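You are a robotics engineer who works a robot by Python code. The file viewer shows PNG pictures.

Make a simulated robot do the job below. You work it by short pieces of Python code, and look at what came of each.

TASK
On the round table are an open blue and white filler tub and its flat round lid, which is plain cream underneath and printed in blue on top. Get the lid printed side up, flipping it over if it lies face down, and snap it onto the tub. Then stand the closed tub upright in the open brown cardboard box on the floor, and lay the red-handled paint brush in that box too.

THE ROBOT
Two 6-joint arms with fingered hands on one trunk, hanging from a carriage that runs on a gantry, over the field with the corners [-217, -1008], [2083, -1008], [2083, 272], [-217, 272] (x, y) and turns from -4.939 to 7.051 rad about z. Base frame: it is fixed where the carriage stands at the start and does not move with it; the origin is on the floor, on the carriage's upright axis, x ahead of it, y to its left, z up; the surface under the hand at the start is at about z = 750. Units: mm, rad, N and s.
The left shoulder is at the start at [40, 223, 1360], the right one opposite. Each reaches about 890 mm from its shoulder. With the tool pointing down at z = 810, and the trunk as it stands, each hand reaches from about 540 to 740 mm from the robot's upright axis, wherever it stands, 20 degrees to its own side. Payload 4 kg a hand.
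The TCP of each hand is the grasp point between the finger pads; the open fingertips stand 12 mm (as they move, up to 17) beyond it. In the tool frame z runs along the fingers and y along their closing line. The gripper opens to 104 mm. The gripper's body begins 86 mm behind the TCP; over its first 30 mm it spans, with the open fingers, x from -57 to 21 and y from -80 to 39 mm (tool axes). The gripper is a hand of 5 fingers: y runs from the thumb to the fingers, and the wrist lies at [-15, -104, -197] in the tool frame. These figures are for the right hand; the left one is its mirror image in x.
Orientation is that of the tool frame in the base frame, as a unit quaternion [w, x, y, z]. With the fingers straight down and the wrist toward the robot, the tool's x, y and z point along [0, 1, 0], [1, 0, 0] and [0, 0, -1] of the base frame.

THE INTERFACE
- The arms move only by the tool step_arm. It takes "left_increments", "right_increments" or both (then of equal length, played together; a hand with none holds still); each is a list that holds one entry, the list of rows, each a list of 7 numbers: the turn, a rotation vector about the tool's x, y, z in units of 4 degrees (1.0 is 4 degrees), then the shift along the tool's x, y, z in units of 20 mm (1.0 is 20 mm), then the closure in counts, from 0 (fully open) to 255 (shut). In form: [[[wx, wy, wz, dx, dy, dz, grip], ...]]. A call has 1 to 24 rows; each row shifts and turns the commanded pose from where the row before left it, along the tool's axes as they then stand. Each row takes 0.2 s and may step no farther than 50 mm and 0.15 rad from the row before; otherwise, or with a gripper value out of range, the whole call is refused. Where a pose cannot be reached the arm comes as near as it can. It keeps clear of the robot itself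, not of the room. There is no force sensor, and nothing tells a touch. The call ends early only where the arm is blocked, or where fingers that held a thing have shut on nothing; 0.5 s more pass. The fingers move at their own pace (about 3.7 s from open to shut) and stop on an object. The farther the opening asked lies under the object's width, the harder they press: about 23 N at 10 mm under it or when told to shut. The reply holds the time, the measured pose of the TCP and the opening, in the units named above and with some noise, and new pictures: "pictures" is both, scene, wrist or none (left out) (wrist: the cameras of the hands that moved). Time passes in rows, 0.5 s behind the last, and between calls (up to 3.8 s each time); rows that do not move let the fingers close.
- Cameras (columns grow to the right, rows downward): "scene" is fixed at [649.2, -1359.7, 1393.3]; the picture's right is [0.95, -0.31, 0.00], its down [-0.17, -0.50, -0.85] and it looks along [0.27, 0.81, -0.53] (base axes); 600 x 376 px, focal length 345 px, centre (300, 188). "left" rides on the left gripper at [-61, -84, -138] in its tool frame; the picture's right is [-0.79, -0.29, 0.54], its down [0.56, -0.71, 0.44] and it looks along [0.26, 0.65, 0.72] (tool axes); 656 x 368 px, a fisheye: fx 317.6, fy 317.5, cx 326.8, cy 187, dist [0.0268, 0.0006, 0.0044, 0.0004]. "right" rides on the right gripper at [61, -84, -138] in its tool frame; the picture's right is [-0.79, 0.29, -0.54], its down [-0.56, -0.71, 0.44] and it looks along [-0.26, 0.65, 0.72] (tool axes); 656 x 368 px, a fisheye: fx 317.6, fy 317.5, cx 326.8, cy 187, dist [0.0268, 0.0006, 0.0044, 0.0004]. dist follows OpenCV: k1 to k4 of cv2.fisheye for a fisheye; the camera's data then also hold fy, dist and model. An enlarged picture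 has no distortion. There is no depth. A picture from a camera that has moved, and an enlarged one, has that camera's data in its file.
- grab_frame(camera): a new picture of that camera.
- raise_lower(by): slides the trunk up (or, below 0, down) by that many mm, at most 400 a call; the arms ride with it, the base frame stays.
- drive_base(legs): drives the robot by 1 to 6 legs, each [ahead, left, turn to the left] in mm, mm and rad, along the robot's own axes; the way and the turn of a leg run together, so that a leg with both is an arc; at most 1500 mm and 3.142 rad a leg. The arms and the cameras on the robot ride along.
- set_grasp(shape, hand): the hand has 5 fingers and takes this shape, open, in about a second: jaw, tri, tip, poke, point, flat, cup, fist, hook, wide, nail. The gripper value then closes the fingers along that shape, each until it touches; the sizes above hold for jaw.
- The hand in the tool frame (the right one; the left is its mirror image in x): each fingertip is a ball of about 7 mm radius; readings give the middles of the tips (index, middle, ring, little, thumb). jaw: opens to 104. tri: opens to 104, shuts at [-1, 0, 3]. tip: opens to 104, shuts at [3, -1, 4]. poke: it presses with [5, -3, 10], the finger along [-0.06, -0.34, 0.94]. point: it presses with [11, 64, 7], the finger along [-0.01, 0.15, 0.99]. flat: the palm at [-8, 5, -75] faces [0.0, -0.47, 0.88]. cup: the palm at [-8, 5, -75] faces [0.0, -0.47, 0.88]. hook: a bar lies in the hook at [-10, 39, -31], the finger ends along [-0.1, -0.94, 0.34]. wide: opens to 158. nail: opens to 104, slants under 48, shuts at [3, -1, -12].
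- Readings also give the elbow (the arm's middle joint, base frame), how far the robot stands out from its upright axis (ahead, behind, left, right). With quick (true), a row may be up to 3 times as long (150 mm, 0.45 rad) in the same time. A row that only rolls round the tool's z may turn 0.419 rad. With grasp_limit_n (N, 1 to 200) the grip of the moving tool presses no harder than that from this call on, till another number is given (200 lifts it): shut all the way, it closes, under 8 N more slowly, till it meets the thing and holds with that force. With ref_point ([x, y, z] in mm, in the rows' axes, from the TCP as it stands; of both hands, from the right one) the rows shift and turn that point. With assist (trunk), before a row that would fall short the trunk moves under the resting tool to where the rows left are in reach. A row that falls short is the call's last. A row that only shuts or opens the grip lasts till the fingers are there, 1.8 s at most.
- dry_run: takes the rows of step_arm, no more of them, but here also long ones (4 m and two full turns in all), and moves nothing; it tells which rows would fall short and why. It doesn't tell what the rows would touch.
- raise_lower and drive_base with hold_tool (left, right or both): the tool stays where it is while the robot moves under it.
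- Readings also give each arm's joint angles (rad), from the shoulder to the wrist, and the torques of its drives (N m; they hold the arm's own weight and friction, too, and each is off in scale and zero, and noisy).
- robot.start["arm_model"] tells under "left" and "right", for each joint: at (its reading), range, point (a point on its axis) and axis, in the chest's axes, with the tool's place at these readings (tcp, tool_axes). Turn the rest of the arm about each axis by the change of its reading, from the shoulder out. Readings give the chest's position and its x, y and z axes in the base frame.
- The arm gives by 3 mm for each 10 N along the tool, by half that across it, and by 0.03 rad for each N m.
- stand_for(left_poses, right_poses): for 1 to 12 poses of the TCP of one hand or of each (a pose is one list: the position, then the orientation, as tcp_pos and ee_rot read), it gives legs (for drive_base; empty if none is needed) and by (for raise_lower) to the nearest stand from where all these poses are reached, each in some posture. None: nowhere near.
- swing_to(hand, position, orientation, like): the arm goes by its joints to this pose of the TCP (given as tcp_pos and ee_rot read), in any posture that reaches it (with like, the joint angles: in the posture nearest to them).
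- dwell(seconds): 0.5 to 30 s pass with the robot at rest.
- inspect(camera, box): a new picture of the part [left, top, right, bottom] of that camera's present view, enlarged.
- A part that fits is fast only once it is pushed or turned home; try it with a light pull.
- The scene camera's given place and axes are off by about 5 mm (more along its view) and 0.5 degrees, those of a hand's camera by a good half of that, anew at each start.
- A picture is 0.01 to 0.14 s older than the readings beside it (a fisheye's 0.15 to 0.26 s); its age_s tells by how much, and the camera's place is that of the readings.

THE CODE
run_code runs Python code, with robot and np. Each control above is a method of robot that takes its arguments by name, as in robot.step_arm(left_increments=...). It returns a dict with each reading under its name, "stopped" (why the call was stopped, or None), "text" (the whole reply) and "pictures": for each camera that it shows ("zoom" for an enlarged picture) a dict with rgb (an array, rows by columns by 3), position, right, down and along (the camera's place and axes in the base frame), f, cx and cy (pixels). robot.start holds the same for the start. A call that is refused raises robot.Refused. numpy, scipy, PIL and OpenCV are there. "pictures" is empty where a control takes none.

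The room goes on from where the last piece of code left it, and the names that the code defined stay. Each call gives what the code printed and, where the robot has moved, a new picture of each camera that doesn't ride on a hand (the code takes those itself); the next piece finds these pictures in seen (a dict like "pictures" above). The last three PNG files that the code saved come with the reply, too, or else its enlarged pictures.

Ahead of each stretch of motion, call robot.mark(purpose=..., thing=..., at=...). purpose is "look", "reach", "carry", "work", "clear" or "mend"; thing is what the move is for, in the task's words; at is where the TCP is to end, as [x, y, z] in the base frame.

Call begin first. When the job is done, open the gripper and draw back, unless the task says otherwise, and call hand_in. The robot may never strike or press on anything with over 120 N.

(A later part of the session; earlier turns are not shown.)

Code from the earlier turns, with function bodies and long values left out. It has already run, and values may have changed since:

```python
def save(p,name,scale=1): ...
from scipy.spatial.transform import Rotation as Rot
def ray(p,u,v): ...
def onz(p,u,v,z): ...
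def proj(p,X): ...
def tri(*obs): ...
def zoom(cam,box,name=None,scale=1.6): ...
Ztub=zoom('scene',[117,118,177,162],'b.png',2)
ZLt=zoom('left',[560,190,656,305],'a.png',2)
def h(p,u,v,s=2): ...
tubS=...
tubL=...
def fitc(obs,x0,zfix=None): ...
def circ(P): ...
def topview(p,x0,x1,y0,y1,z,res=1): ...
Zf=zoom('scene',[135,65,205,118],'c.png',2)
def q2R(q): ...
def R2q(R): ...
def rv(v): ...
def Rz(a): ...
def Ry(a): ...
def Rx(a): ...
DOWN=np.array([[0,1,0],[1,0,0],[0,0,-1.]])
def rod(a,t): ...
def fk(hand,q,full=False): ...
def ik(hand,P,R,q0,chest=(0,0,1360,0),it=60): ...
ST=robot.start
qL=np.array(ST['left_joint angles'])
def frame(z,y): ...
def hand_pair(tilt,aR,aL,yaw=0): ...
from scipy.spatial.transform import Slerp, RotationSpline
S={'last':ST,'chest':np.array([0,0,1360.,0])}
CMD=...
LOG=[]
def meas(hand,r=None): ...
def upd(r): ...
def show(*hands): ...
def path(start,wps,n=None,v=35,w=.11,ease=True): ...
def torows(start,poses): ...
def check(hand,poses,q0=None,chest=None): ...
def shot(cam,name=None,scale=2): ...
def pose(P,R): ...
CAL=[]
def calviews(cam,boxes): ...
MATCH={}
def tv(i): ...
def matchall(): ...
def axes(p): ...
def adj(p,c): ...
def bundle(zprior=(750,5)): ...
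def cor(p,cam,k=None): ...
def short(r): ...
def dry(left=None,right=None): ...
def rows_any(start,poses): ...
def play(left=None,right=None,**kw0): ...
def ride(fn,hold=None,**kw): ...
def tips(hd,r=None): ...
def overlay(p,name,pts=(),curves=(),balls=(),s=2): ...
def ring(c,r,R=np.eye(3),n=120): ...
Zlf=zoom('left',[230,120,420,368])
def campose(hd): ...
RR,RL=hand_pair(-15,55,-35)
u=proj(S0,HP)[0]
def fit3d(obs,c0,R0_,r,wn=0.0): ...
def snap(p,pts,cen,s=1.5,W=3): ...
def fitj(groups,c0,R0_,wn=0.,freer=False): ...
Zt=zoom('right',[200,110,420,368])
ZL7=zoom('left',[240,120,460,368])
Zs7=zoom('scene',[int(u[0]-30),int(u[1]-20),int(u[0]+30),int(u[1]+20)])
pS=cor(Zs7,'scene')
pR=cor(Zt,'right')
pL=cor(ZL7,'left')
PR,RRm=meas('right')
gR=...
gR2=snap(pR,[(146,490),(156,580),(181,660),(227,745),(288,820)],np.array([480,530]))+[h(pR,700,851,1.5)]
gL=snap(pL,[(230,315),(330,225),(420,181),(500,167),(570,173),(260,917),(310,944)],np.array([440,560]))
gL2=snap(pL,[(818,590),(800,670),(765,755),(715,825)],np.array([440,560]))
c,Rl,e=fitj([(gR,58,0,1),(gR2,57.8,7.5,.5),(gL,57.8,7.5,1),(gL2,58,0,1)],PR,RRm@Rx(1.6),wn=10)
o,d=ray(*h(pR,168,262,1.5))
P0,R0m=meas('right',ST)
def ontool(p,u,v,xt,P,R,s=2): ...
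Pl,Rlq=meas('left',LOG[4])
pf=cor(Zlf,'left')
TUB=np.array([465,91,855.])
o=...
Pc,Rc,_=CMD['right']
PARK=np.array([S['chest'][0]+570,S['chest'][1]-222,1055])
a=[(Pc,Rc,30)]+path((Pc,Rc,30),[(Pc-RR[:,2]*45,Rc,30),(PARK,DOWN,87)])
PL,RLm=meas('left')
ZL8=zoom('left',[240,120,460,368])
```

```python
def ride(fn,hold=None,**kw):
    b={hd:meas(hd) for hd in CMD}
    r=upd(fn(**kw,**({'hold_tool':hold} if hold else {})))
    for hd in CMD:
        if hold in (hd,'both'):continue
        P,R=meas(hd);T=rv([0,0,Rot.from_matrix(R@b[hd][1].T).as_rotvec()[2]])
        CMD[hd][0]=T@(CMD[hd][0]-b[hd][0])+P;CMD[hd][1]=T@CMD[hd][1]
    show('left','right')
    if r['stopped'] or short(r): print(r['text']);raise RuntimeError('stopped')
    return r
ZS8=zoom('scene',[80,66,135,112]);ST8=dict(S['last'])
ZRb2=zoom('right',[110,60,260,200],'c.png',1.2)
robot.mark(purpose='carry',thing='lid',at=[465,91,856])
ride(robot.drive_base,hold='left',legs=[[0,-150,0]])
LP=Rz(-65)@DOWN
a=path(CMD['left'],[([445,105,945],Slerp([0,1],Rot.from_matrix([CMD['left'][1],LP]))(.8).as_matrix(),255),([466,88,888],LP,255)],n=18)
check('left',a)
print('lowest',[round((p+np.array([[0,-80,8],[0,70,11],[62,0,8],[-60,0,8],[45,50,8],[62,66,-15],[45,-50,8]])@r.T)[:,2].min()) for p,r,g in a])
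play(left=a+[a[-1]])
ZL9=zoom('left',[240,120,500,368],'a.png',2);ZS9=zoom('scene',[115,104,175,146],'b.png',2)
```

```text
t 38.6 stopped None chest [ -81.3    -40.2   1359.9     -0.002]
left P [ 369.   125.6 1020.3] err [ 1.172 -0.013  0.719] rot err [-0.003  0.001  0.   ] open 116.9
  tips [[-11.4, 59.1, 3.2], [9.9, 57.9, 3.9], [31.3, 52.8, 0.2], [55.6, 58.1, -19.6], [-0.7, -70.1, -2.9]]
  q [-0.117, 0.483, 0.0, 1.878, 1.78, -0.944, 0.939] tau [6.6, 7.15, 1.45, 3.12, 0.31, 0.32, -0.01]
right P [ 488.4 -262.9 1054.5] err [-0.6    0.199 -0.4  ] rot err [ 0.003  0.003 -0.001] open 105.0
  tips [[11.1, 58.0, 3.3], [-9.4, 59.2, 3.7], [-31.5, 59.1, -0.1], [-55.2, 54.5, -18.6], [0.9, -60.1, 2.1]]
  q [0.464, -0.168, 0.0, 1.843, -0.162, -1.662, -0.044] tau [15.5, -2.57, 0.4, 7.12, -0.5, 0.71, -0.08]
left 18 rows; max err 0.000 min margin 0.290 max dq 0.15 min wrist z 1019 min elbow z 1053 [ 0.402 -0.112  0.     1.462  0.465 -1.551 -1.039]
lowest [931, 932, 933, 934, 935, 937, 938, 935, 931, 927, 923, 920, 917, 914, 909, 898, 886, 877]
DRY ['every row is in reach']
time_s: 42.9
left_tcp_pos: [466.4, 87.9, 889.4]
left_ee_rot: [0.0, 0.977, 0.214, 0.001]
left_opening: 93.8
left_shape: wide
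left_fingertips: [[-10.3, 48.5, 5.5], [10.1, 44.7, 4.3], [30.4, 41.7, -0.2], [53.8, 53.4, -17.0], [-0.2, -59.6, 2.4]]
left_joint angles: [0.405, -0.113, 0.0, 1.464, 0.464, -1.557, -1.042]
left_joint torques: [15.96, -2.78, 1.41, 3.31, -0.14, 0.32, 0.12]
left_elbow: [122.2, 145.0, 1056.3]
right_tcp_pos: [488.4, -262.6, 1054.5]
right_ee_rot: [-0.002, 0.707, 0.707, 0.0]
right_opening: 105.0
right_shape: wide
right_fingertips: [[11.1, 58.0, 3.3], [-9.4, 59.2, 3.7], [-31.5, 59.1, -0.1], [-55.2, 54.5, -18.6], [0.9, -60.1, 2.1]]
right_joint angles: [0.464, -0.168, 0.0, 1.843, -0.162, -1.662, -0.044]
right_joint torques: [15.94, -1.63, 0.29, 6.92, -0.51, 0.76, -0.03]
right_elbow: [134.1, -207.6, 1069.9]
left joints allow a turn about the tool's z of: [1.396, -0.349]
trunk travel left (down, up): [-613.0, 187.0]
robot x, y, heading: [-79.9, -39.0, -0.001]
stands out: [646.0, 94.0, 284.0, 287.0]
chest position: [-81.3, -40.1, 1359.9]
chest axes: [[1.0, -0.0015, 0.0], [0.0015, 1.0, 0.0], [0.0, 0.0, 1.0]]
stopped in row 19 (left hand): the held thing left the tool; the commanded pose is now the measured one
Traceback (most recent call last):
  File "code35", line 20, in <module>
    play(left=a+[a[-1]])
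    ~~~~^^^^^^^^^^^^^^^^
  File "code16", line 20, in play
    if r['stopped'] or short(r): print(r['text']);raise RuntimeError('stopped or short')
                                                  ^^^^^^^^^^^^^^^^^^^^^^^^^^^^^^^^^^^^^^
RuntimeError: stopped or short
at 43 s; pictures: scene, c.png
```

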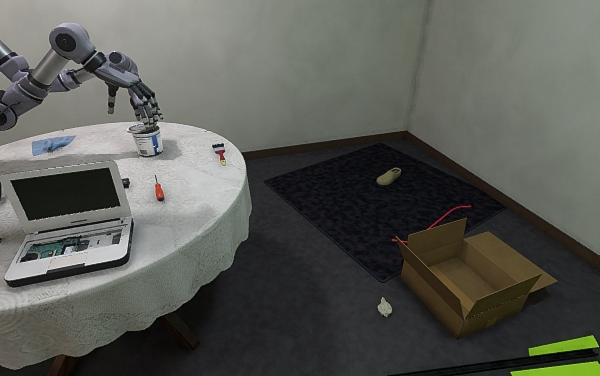

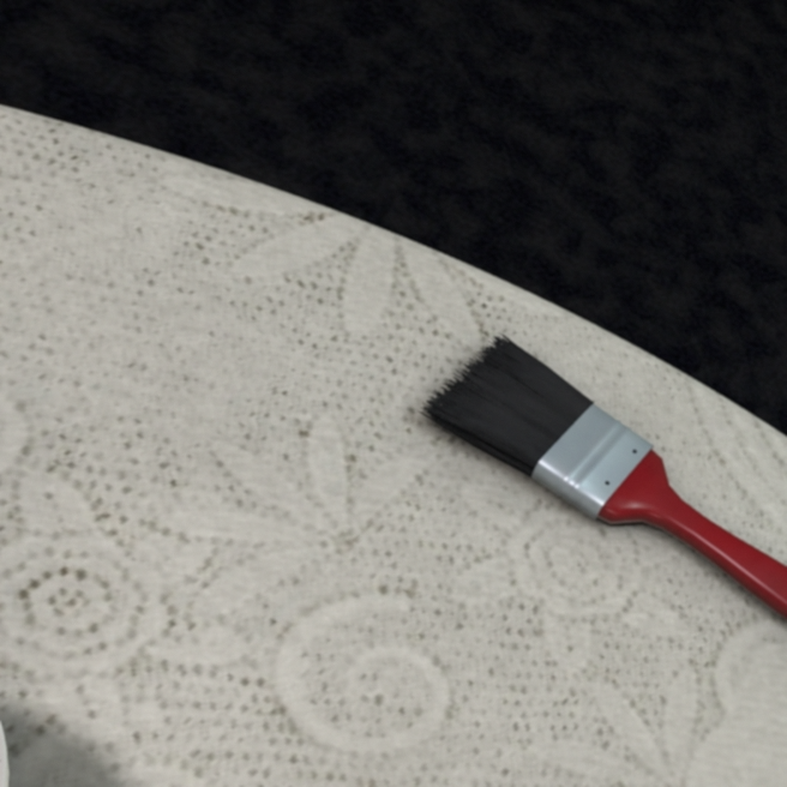

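```python
P,R=meas('left');CMD['left']=[P,R,255]
ZL9=zoom('left',[260,150,520,368],'a.png',2);ZS9=zoom('scene',[115,112,175,154],'b.png',2)
R9=shot('right','c.png',2)
```

```text
at 46 s; pictures: a.png, b.png, c.png
```

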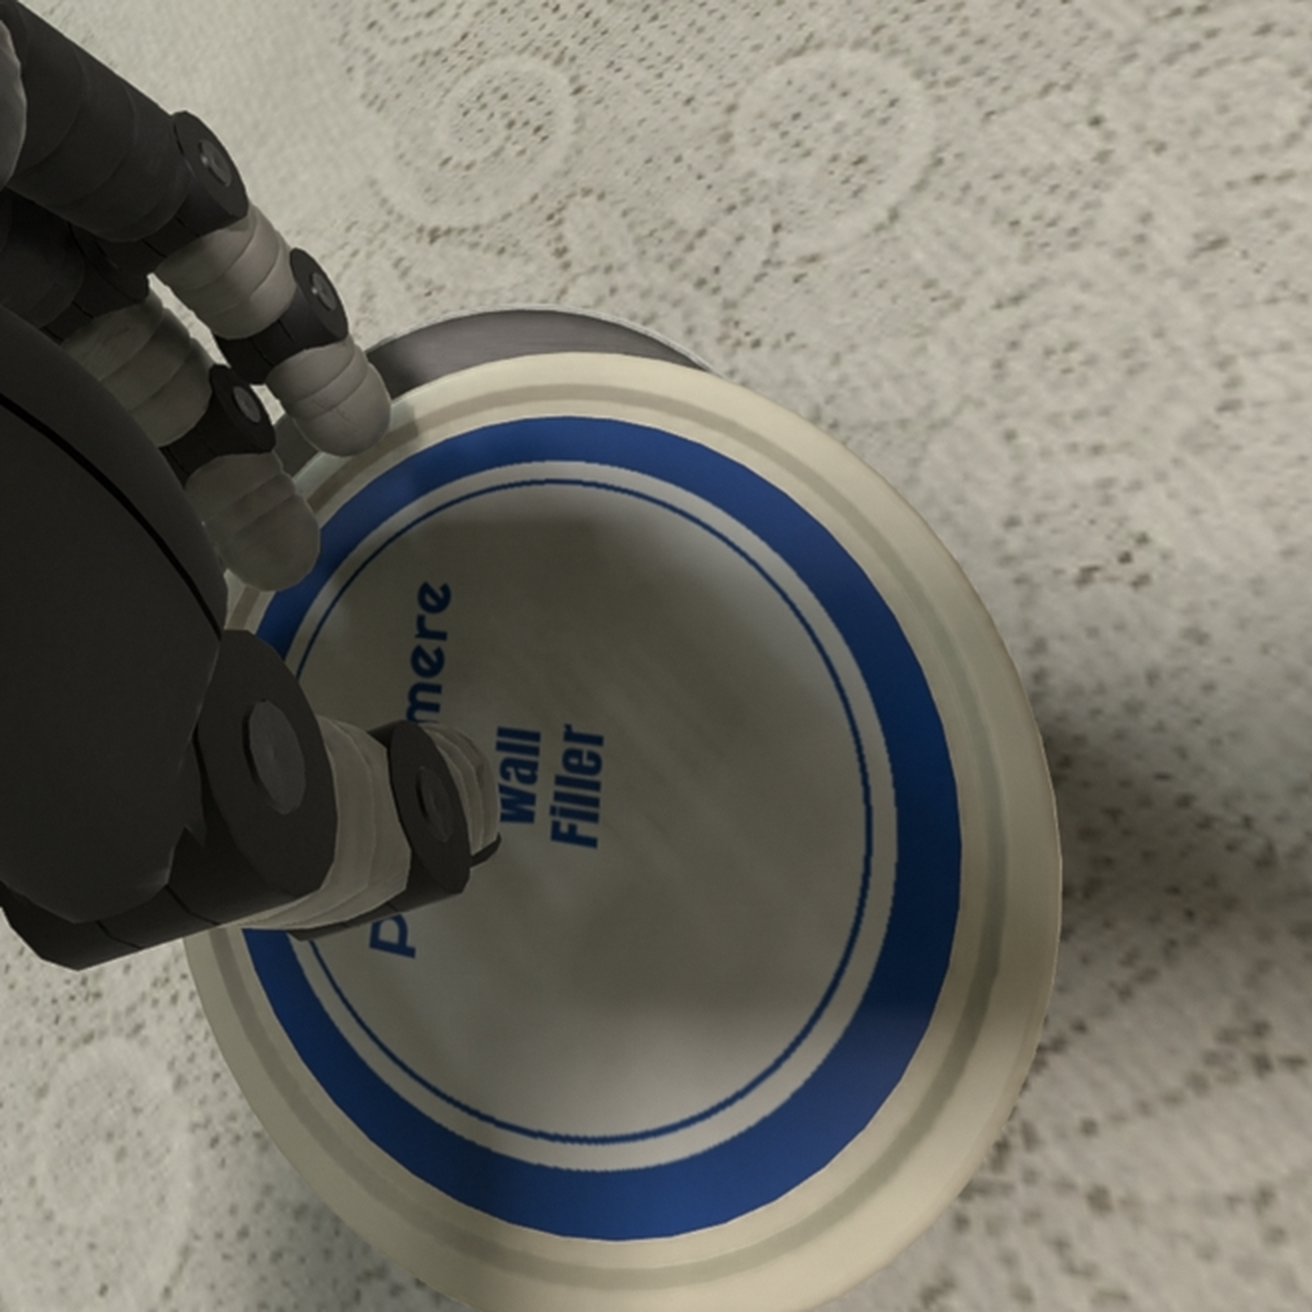

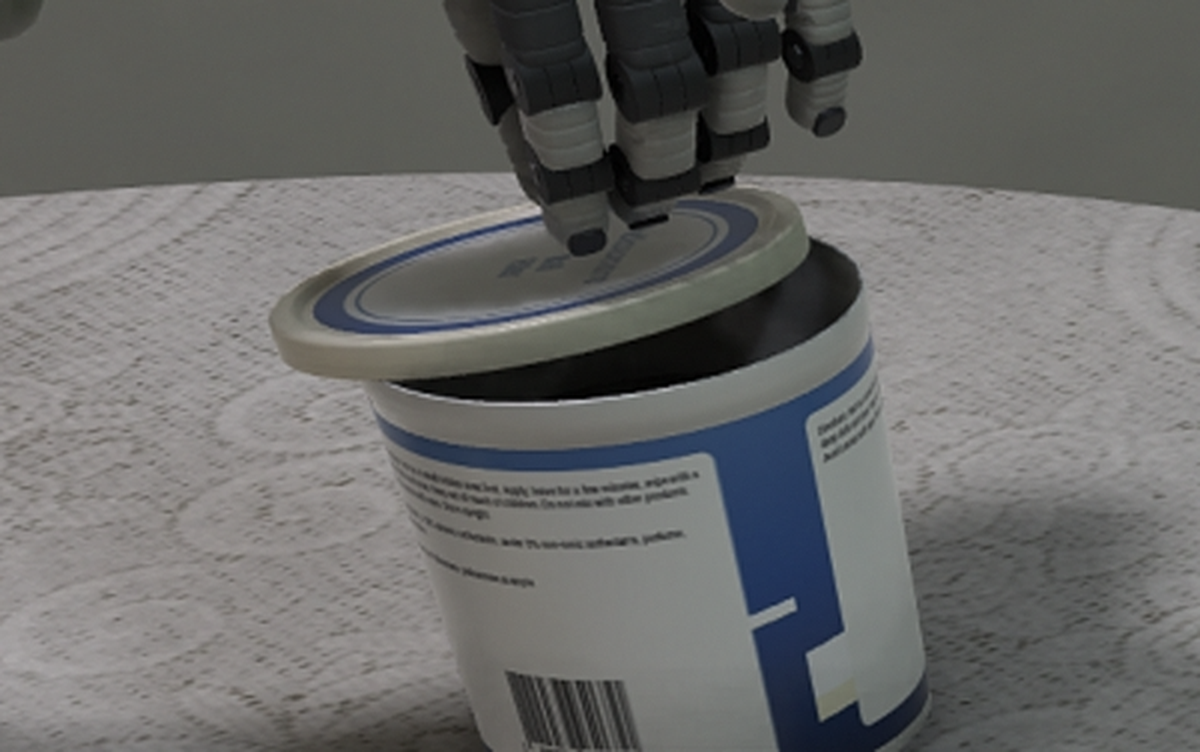

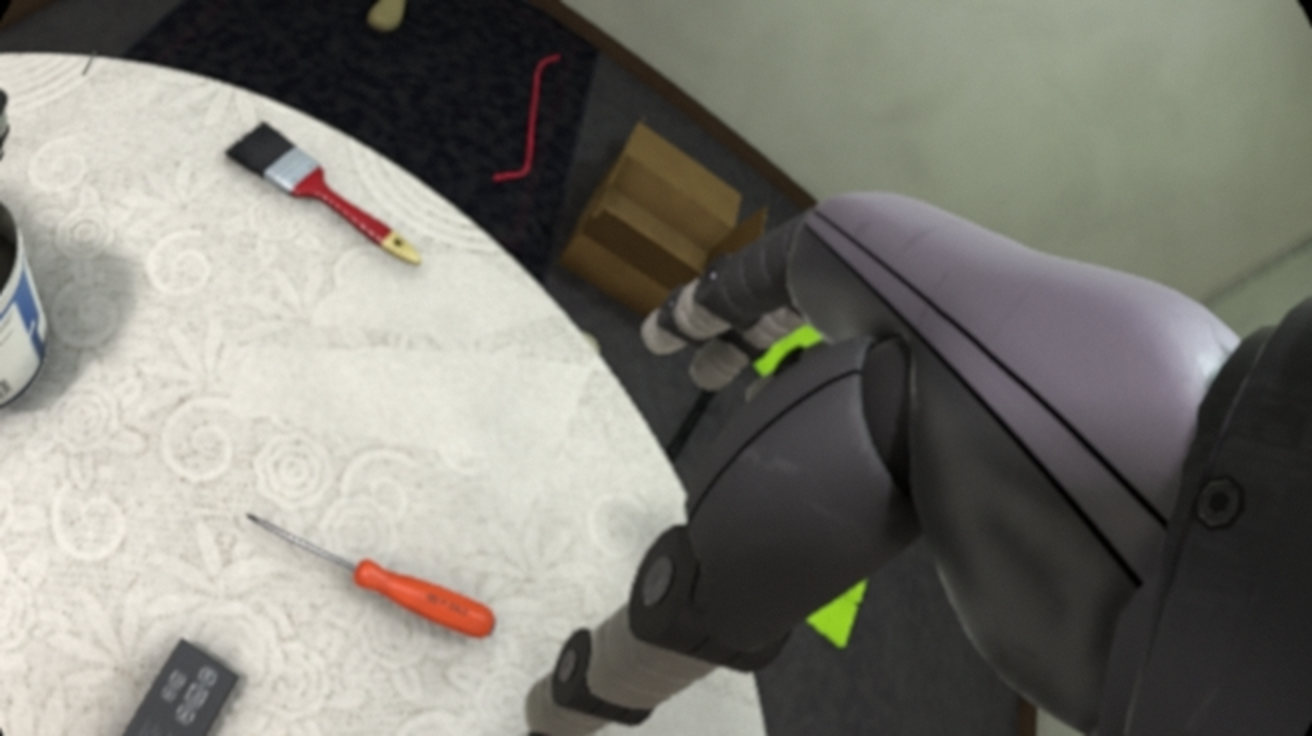

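```python
k9=len(LOG)
calviews('left',[[330,10,530,190],[450,10,650,190],[450,170,650,350]]);calviews('right',[[20,30,220,210],[30,170,230,350]])
for i in range(len(CAL)):
    for j in range(i):
        if any(CAL[t][0]=='right' and CAL[t][2] in (3,5) for t in (i,j)): MATCH[i,j]=np.zeros((0,4))
bundle()
ZS9b=zoom('scene',[117,118,177,162],'c.png',2)
pL=cor(ZL9,'left',k9);pS=cor(ZS9,'scene')
tL=snap(pL,[(375,343),(420,321),(480,306),(540,304),(600,314),(650,333),(700,360)],np.array([540,700]),2)
tS=[h(pS,*q) for q in [(385,384),(450,399),(540,403),(640,394),(740,368),(820,333),(858,298),(858,268),(830,244)]]
for z in (852,854,856,858): print(z,circ([onz(*o,z) for o in tS]),circ([onz(*h(cor(Ztub,'scene'),*q),z) for q in tubS]),circ([onz(*h(cor(ZLt,'left',0),*q),z) for q in tubL]),np.mean([np.linalg.norm(onz(*o,z)[:2]-[465,91]) for o in tL]))
gL=snap(pL,[(420,387),(570,351),(720,376),(860,467),(960,592),(1035,740),(1061,890),(1040,1050),(960,1190),(850,1283),(430,1284),(300,1160),(215,1025)],np.array([620,830]),2)
gS=snap(pS,[(300,372),(360,380),(450,375),(550,359),(650,333),(740,301),(795,270)],np.array([540,280]),2)
gS2=snap(pS,[(300,285),(360,252),(440,224),(500,209),(750,188)],np.array([540,280]),2)
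c9,R9l,e=fitj([(gL,57.6,7.2,1),(gS,58,0,.6),(gS2,57.6,7.3,.4)],np.array([447,105,855.]),np.eye(3),wn=3,freer=True);print(c9,R9l[:,2],e)
cur=[ring(c9,58+e[1],R9l),ring(c9+7.2*R9l[:,2],57.6+e[1],R9l),ring([465,91,855],54.8)]
overlay(pL,'a.png',curves=cur,s=1.6);overlay(pS,'b.png',curves=cur)
```

```text
n 2713 med 0.06784565256190689 table 750.2393709456888 +- 1.4036978615192364
left [ 0.516 -1.18   0.328 -0.636 -3.25  -1.627] [0.923 0.83  1.03  1.229 1.202 1.264]
right [ 1.998  2.323  0.928  1.014 -1.404 -0.902] [0.832 0.757 1.006 1.191 1.082 1.222]
scene [ 3.685 -1.033 -7.518  4.311 -0.623 -6.376] [1.817 1.35  2.06  0.22  1.131 0.708]
('left', 0) [ 0.797 -0.393  0.858 -0.561  0.224 -0.186]
('left', 3) [-0.5    0.435 -0.411  0.276 -0.358  0.126]
('left', 16) [-0.265 -0.116 -0.426  0.196 -0.323 -0.169]
('right', 0) [ 0.201  0.213 -0.594 -0.229 -0.076  0.298]
('right', 2) [ 0.214  0.289  0.186 -1.174  0.194 -0.645]
('right', 3) [-0.  0. -0. -0.  0.  0.]
('right', 5) [-0. -0. -0.  0. -0. -0.]
('right', 7) [-0.023 -0.073  0.25  -0.365 -0.381 -0.118]
('right', 16) [-0.267 -0.283  0.216  1.91   0.065  0.338]
852 (array([462.671, 106.785,  55.277]), 0.5718111744993521) (array([463.369, 106.091,  55.321]), 1.0941252070796352) (array([464.483,  89.955,  55.261]), 0.4876307824395809) 55.39412047349953
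854 (array([463.36 , 101.391,  55.075]), 0.5697172213433532) (array([464.056, 100.699,  55.118]), 1.0901185576606167) (array([464.38 ,  90.815,  54.999]), 0.4853209558082838) 54.49916852046561
856 (array([464.049,  95.996,  54.873]), 0.5676232681877877) (array([464.743,  95.307,  54.916]), 1.0861119082406603) (array([464.278,  91.676,  54.737]), 0.4830111291783439) 53.62438446640171
858 (array([464.739,  90.601,  54.67 ]), 0.5655293150317959) (array([465.429,  89.914,  54.713]), 1.082105258827717) (array([464.176,  92.537,  54.476]), 0.48070130254647836) 52.7706820565689
[449.911 110.417 856.064] [-0.085  0.089  0.992] (0.6691669640206911, np.float64(0.06557219134702126))
at 46 s; pictures: c.png, a.png, b.png
```

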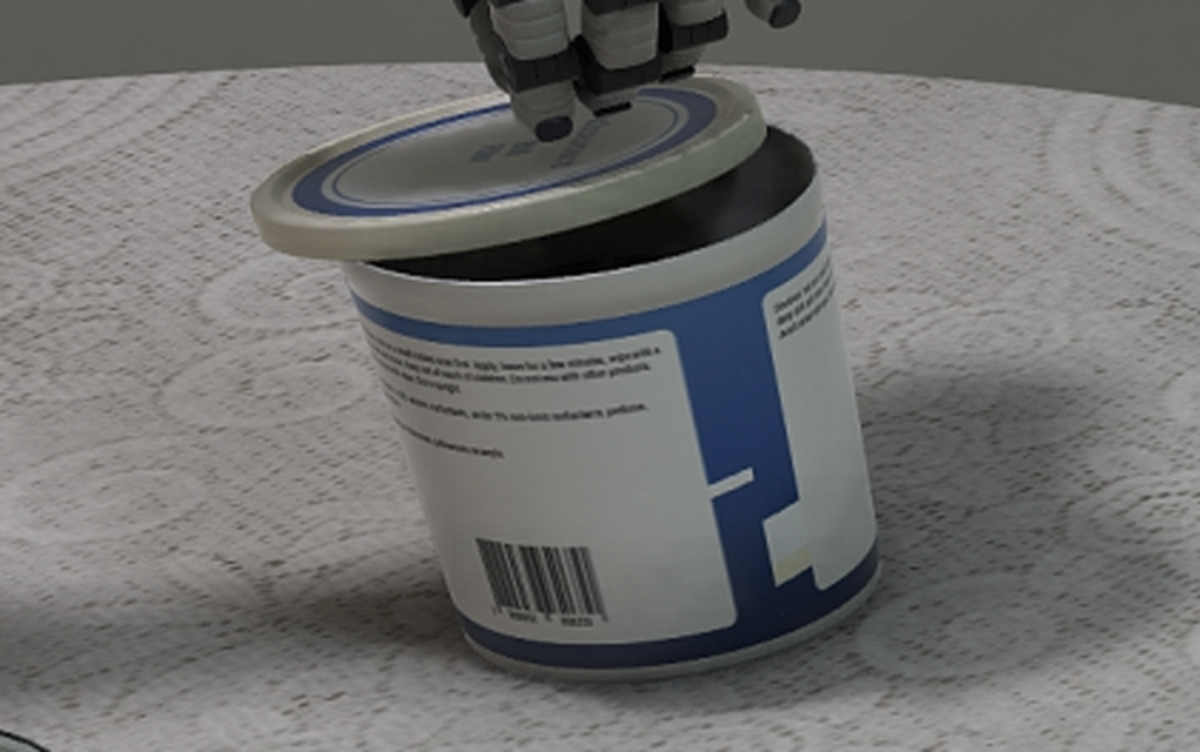

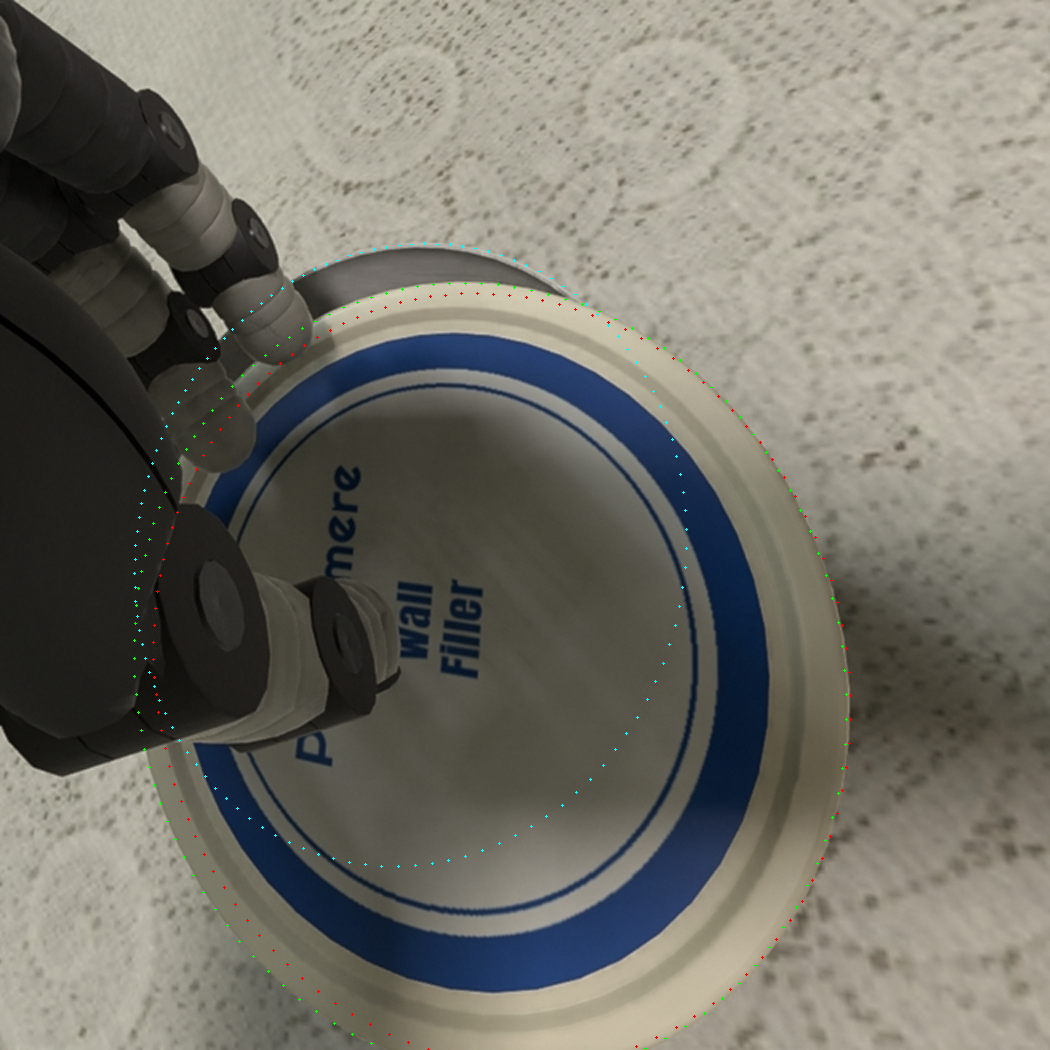

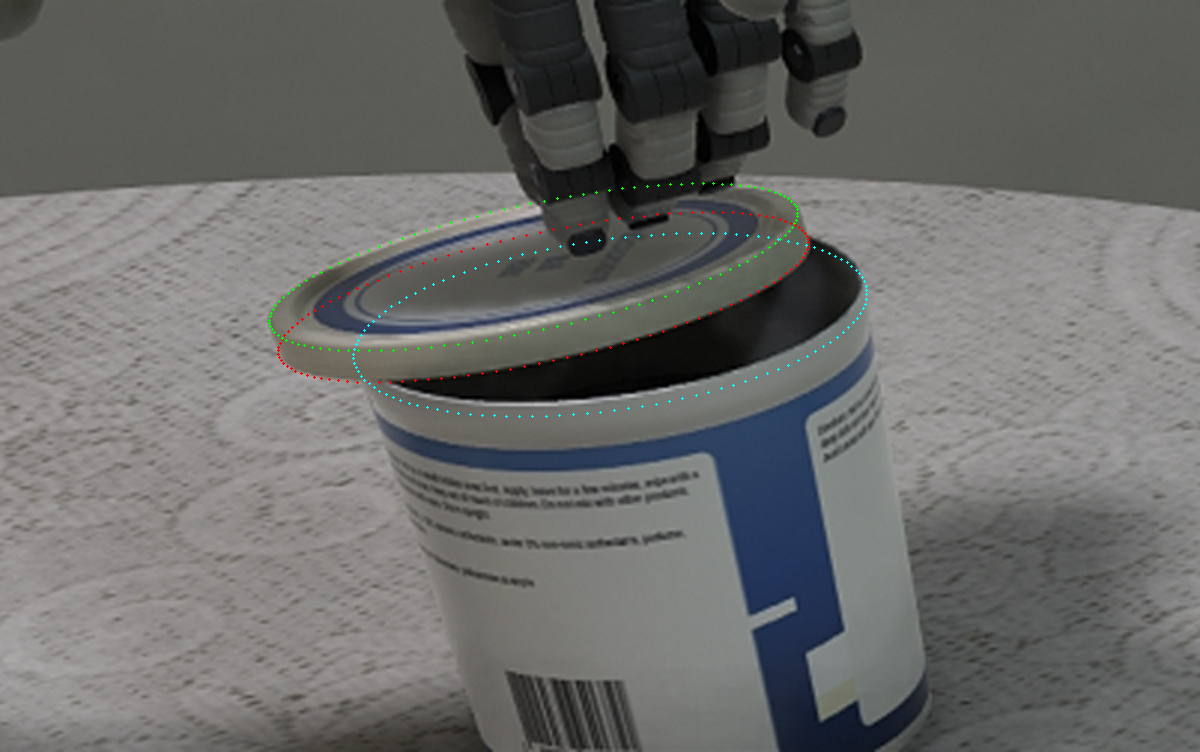

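```python
TUB=np.array([464.5,92.8,857.])
dv=(TUB-c9)*[1,1,0];dist=np.linalg.norm(dv);dv/=dist;print(dist,np.degrees(np.arctan2(dv[1],dv[0])))
LY=Rz(-55)@DOWN;LPp=LY@Rx(-22)
th=np.array([0,-49.5,4.])
T0=np.r_[(c9-dv*(58+7+8))[:2],853.5]
robot.mark(purpose='mend',thing='lid',at=[float(x) for x in T0+dv*31-LPp@th])
a=[(p,r,118) for p,r,g in path(CMD['left'],[(T0+[0,0,25]-LPp@th,LPp,118)],n=10)]
print([round(p[2]) for p,r,g in a])
a+=path(a[-1],[(T0-LPp@th,LPp,118)],n=3)
play(left=a+[a[-1]]);print(tips('left'),T0)
ZS10=zoom('scene',[115,112,175,154],'b.png',2);L10=shot('left','a.png')
```

```text
22.873200116383817 -50.37108731447578
[890, 891, 893, 894, 895, 896, 898, 899, 900, 901]
DRY ['every row is in reach']
t 48.9 stopped None chest [ -81.4    -40.1   1359.9     -0.001]
left P [428.9 130.2 876. ] err [ 0.084 -0.073  0.248] rot err [ 0.003 -0.004  0.003] open 85.5
  tips [[-10.5, 48.2, 4.5], [10.0, 48.7, 2.7], [30.4, 49.4, -0.2], [52.9, 48.1, -15.2], [0.1, -51.6, 3.0]]
  q [0.101, 0.161, 0.0, 1.696, 1.005, -1.178, -1.016] tau [10.64, 3.76, 1.36, 3.64, 0.03, 0.61, 0.1]
[[446.962  86.193 889.815]
 [463.594  98.163 891.778]
 [480.009 110.257 894.834]
 [494.421 128.749 908.373]
 [402.171 168.526 853.904]] [403.351 166.641 853.5  ]
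at 49 s; pictures: scene, b.png, a.png
```

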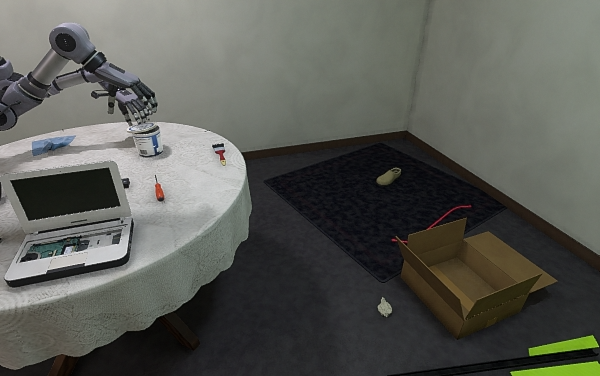

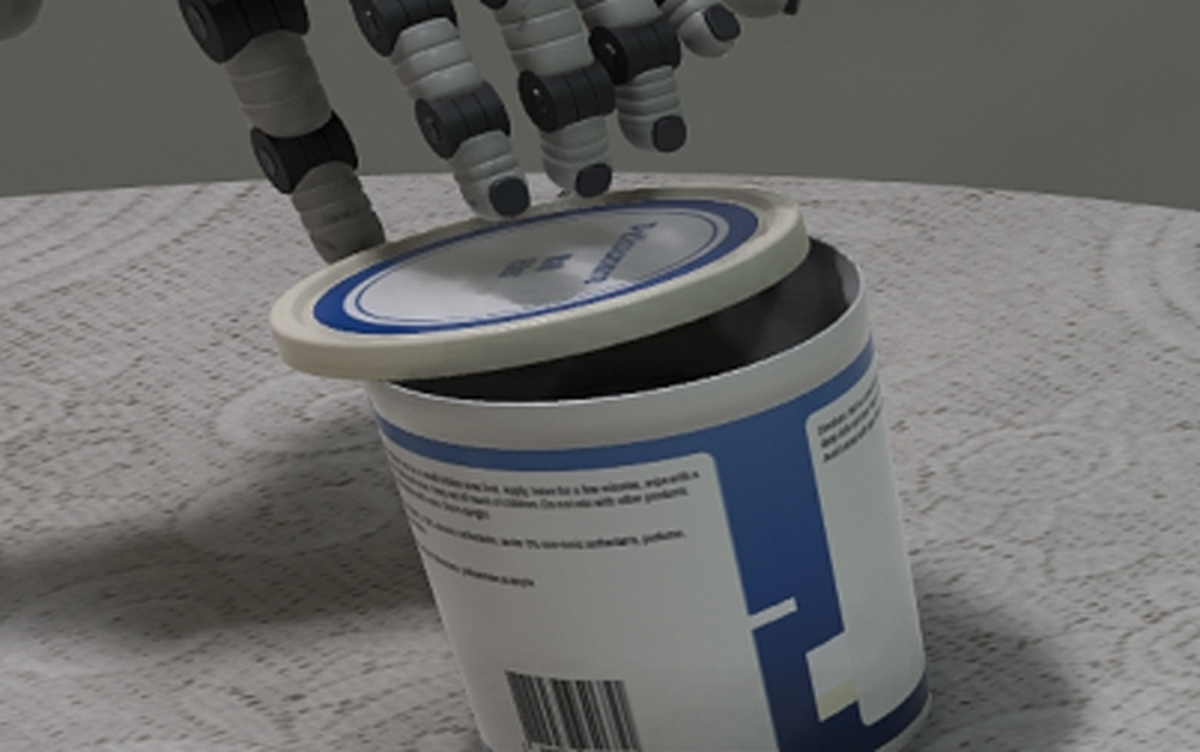

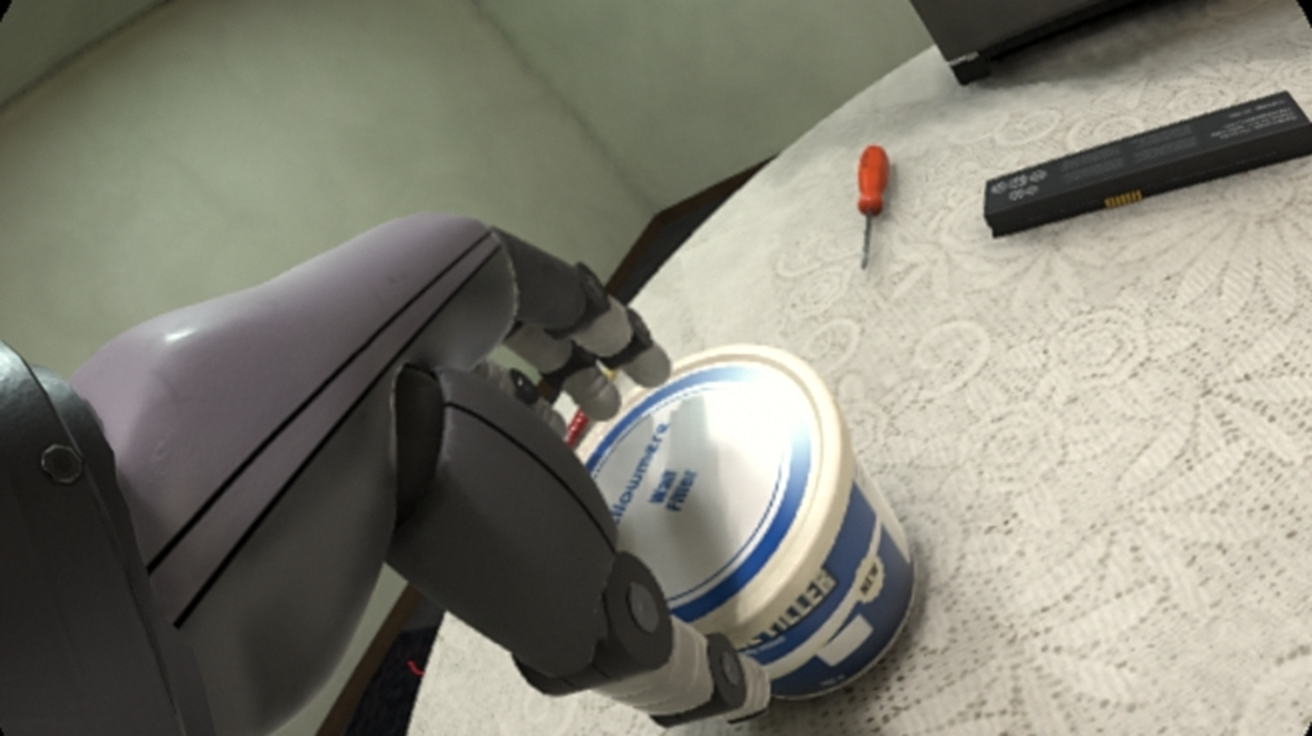

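```python
Ps=CMD['left'][0].copy()
play(left=path(CMD['left'],[(Ps+dv*27+[0,0,.5],LPp,118)],n=5))
ZS11=zoom('scene',[122,114,172,146],'b.png',2);ZL11=zoom('left',[280,160,480,368],'a.png',2);print(tips('left')[4])
```

```text
DRY ['every row is in reach']
t 50.3 stopped None chest [ -81.4    -40.1   1359.9     -0.001]
left P [446.5 109.  875.9] err [ 0.463 -0.478 -0.352] rot err [ 0.001 -0.003  0.002] open 85.5
  tips [[-10.5, 48.2, 4.5], [10.0, 48.7, 2.7], [30.4, 49.4, -0.2], [52.9, 48.1, -15.2], [0.1, -51.6, 3.0]]
  q [0.152, 0.094, 0.0, 1.644, 0.942, -1.189, -1.025] tau [11.57, 1.31, 0.99, 3.96, 0.05, 0.64, 0.04]
[419.761 147.284 853.743]
at 50 s; pictures: scene, b.png, a.png
```

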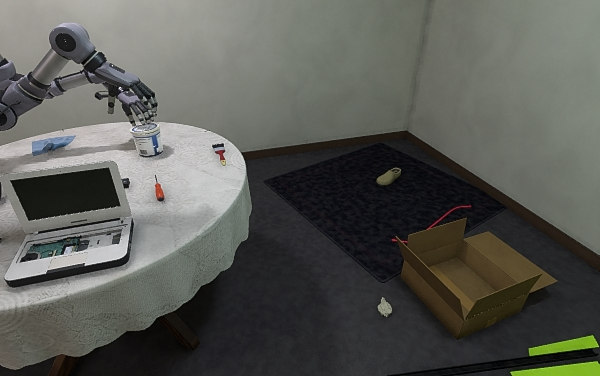

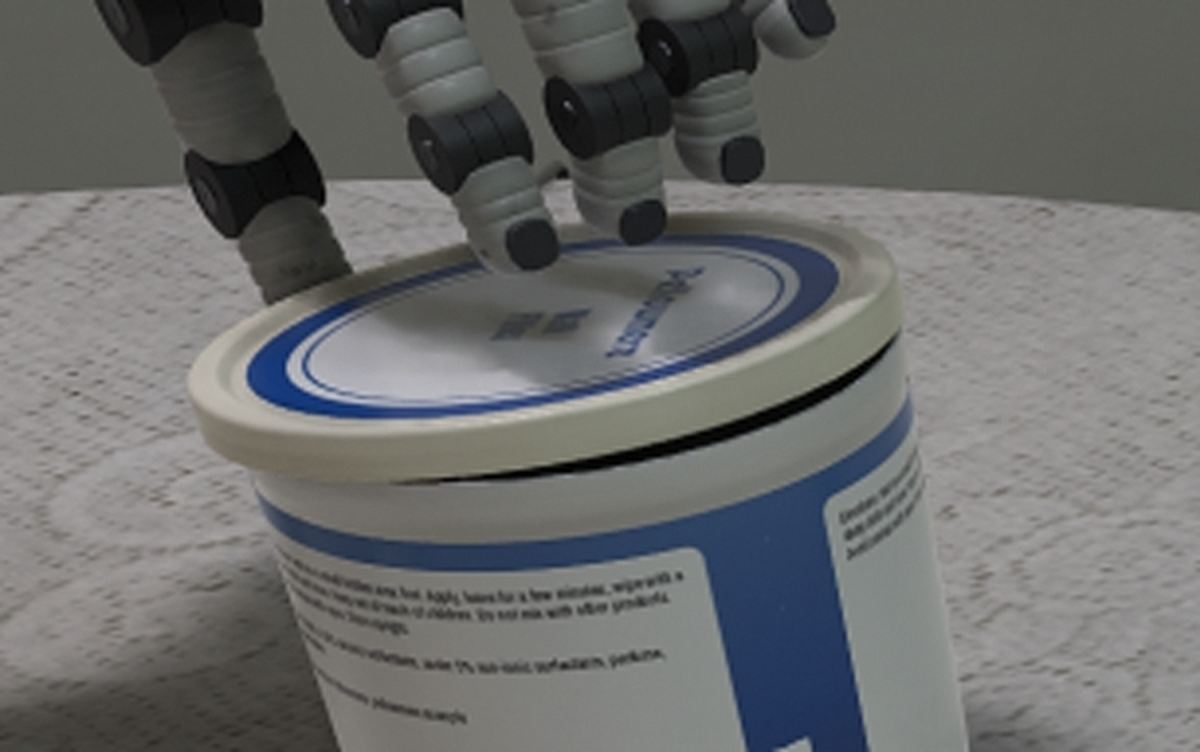

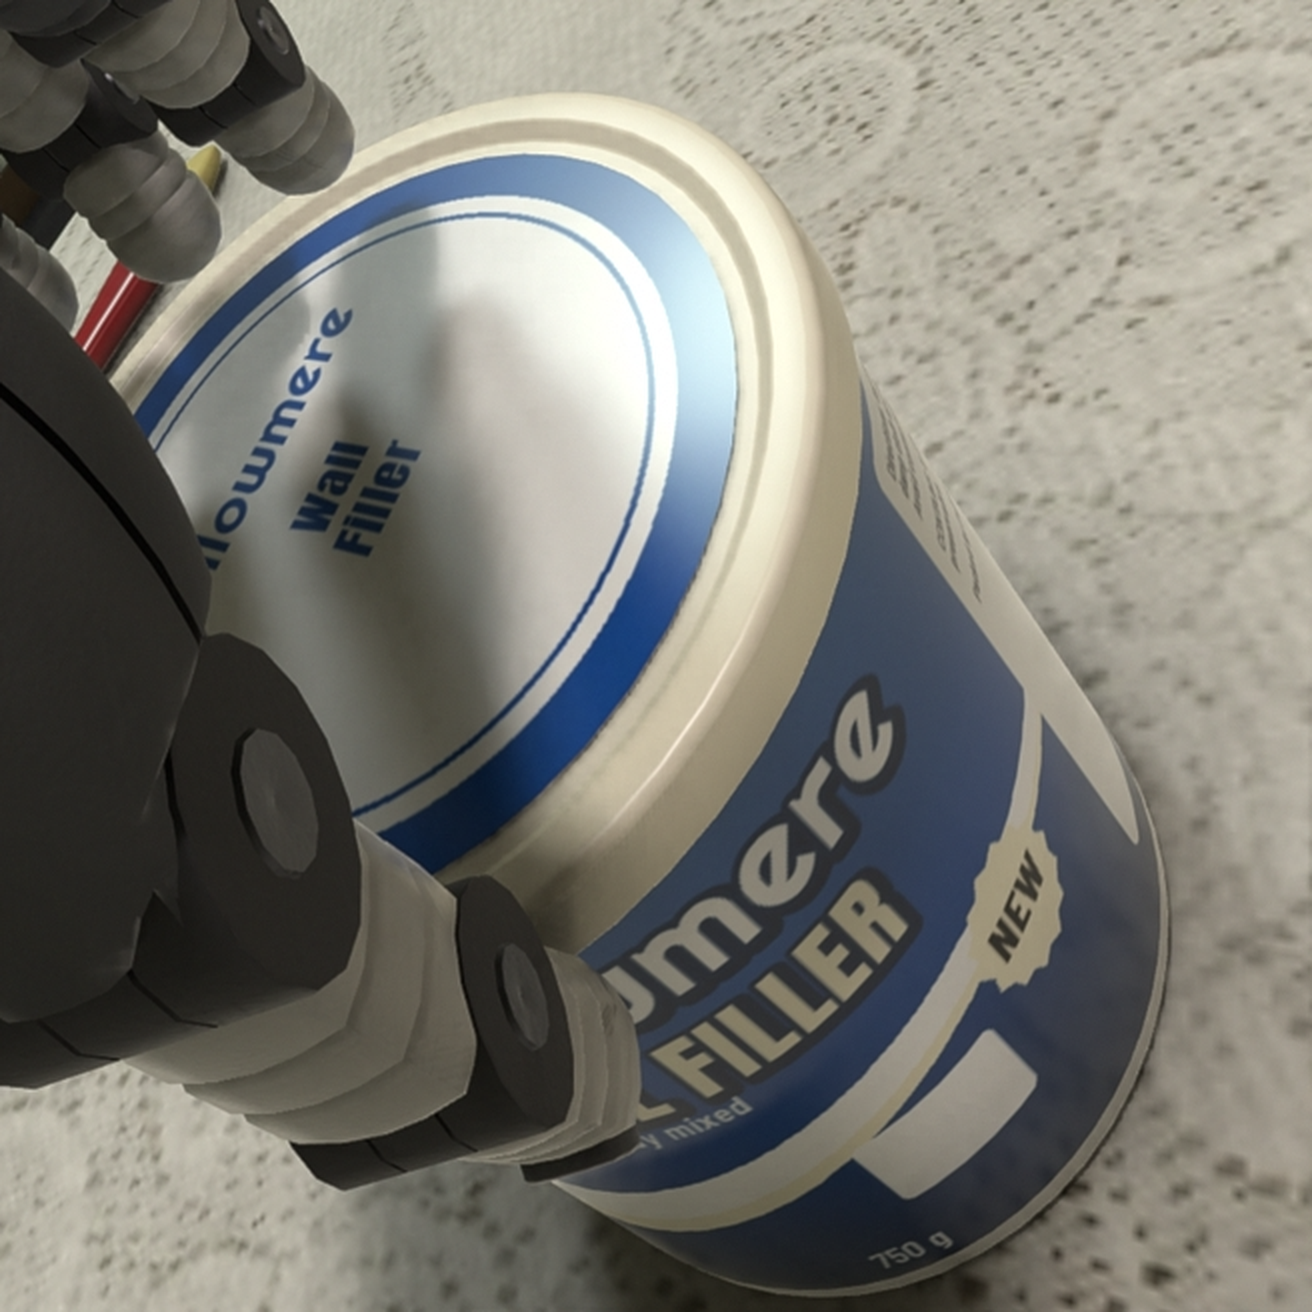

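```python
pL=cor(ZL11,'left');pS=cor(ZS11,'scene')
gL=snap(pL,[(112,366),(250,220),(400,131),(500,98),(580,93),(660,109),(730,150)],np.array([450,520]),2)
gL2=snap(pL,[(861,440),(845,560),(805,680),(745,790),(670,880),(600,937)],np.array([450,520]),2)
gS=snap(pS,[(215,455),(420,480),(520,471),(620,453),(720,426),(810,392),(880,349)],np.array([545,340]),2)
gS2=snap(pS,[(205,348),(250,315),(380,262),(450,243),(700,212),(780,212),(850,226)],np.array([545,340]),2)
c11,R11,e=fitj([(gL,57.6,7.2,1),(gL2,58,0,1),(gS,58,0,.6),(gS2,57.6,7.3,.4)],np.array([461,97,855.]),np.eye(3),wn=3,freer=True);print(c11,R11[:,2],e,c11-TUB)
cur=[ring(c11,58+e[1],R11),ring(c11+7.2*R11[:,2],57.6+e[1],R11),ring(TUB,54.7),ring([TUB[0],TUB[1],751],49)]
overlay(pL,'a.png',curves=cur,s=1.6);overlay(pS,'b.png',curves=cur)
```

```text
[462.963  95.292 856.102] [-0.044  0.07   0.997] (0.3957102392509637, np.float64(1.6678977628486475)) [-1.537  2.492 -0.898]
at 50 s; pictures: a.png, b.png
```

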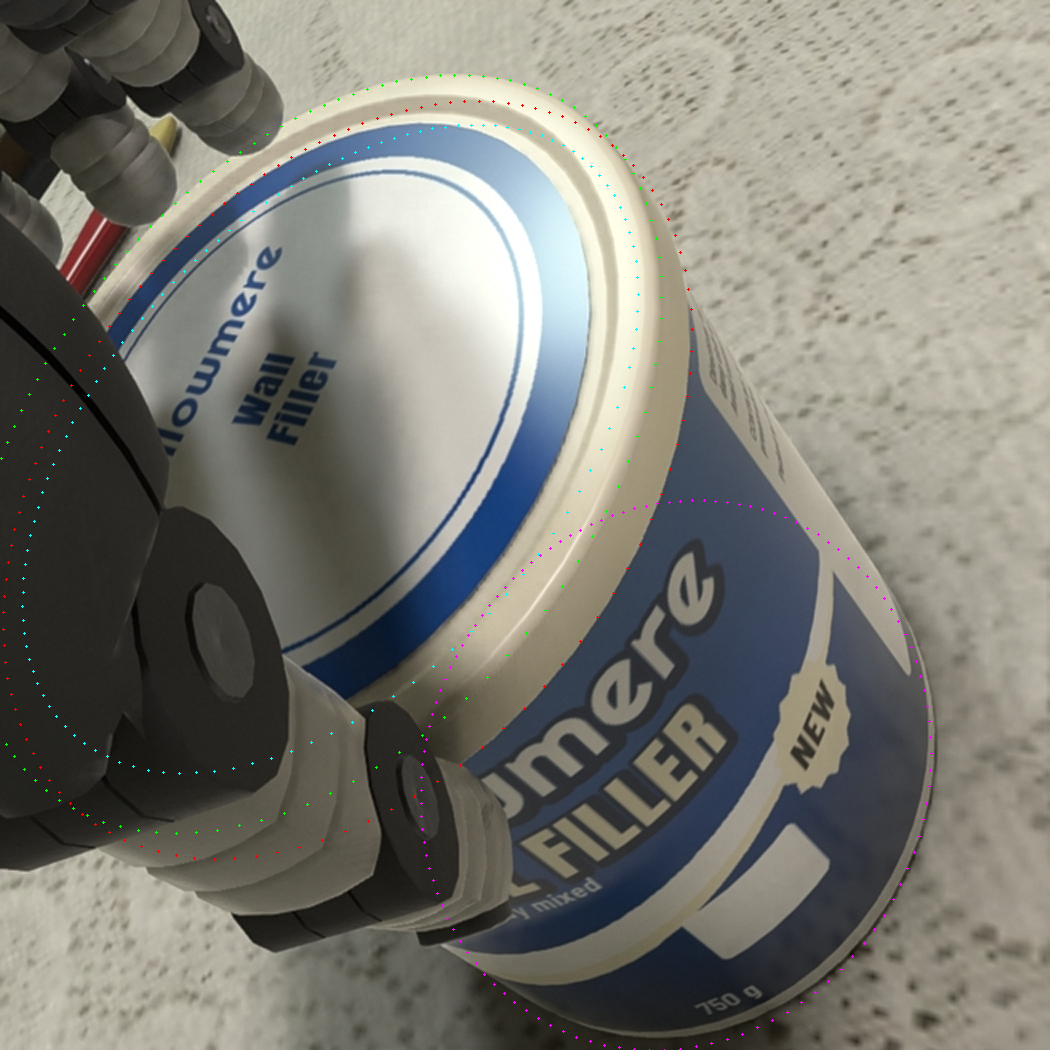

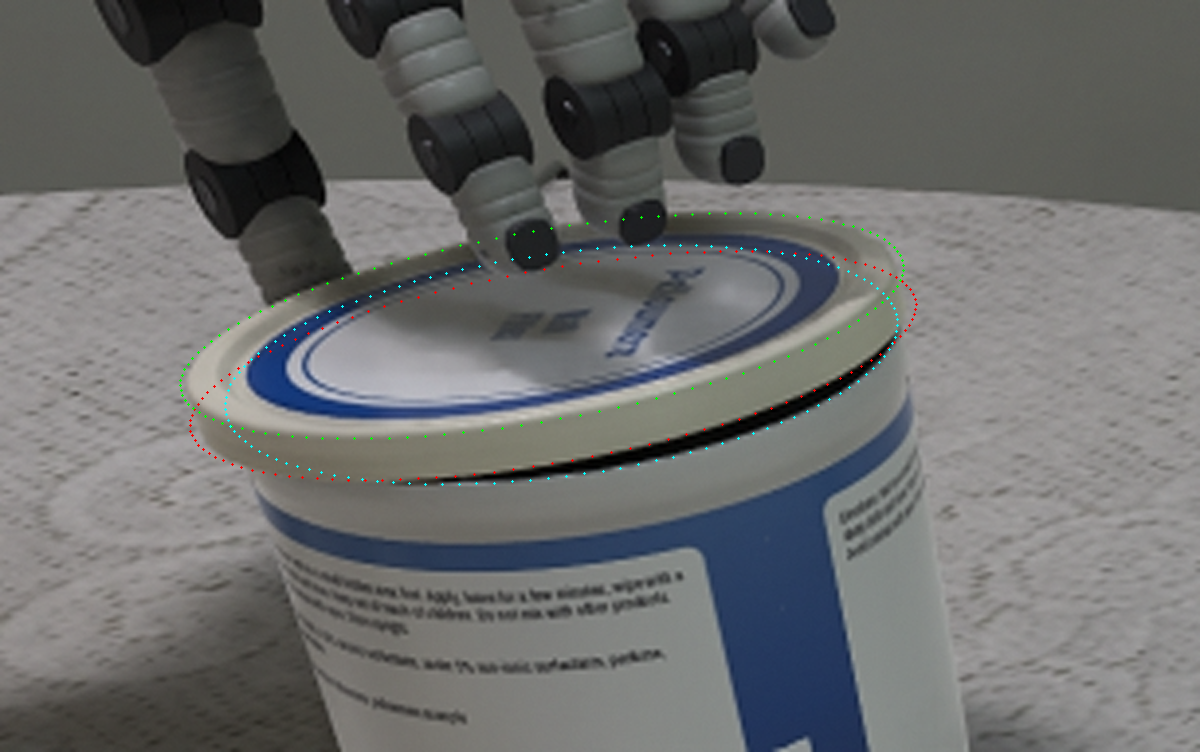

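```python
d2=np.array([np.cos(np.radians(-56)),np.sin(np.radians(-56)),0])
play(left=path(CMD['left'],[(CMD['left'][0]+d2*6+[0,0,.5],LPp,118)],n=3))
ZS12=zoom('scene',[122,114,172,146],'b.png',2);ZL12=zoom('left',[280,160,480,368],'a.png',1.5);print(tips('left')[4])
```

```text
DRY ['every row is in reach']
t 51.1 stopped None chest [ -81.3    -40.    1359.9     -0.001]
left P [451.2 104.4 877.7] err [ 1.808 -0.103  0.948] rot err [ 0.003 -0.004  0.003] open 85.6
  tips [[-10.5, 48.2, 4.5], [10.0, 48.7, 2.7], [30.4, 49.4, -0.2], [52.9, 48.1, -15.2], [0.1, -51.6, 3.0]]
  q [0.164, 0.08, 0.0, 1.635, 0.93, -1.192, -1.025] tau [12.87, 1.23, 1.32, 3.73, 0.01, 0.51, 0.12]
[424.471 142.726 855.604]
at 51 s; pictures: scene, b.png, a.png
```

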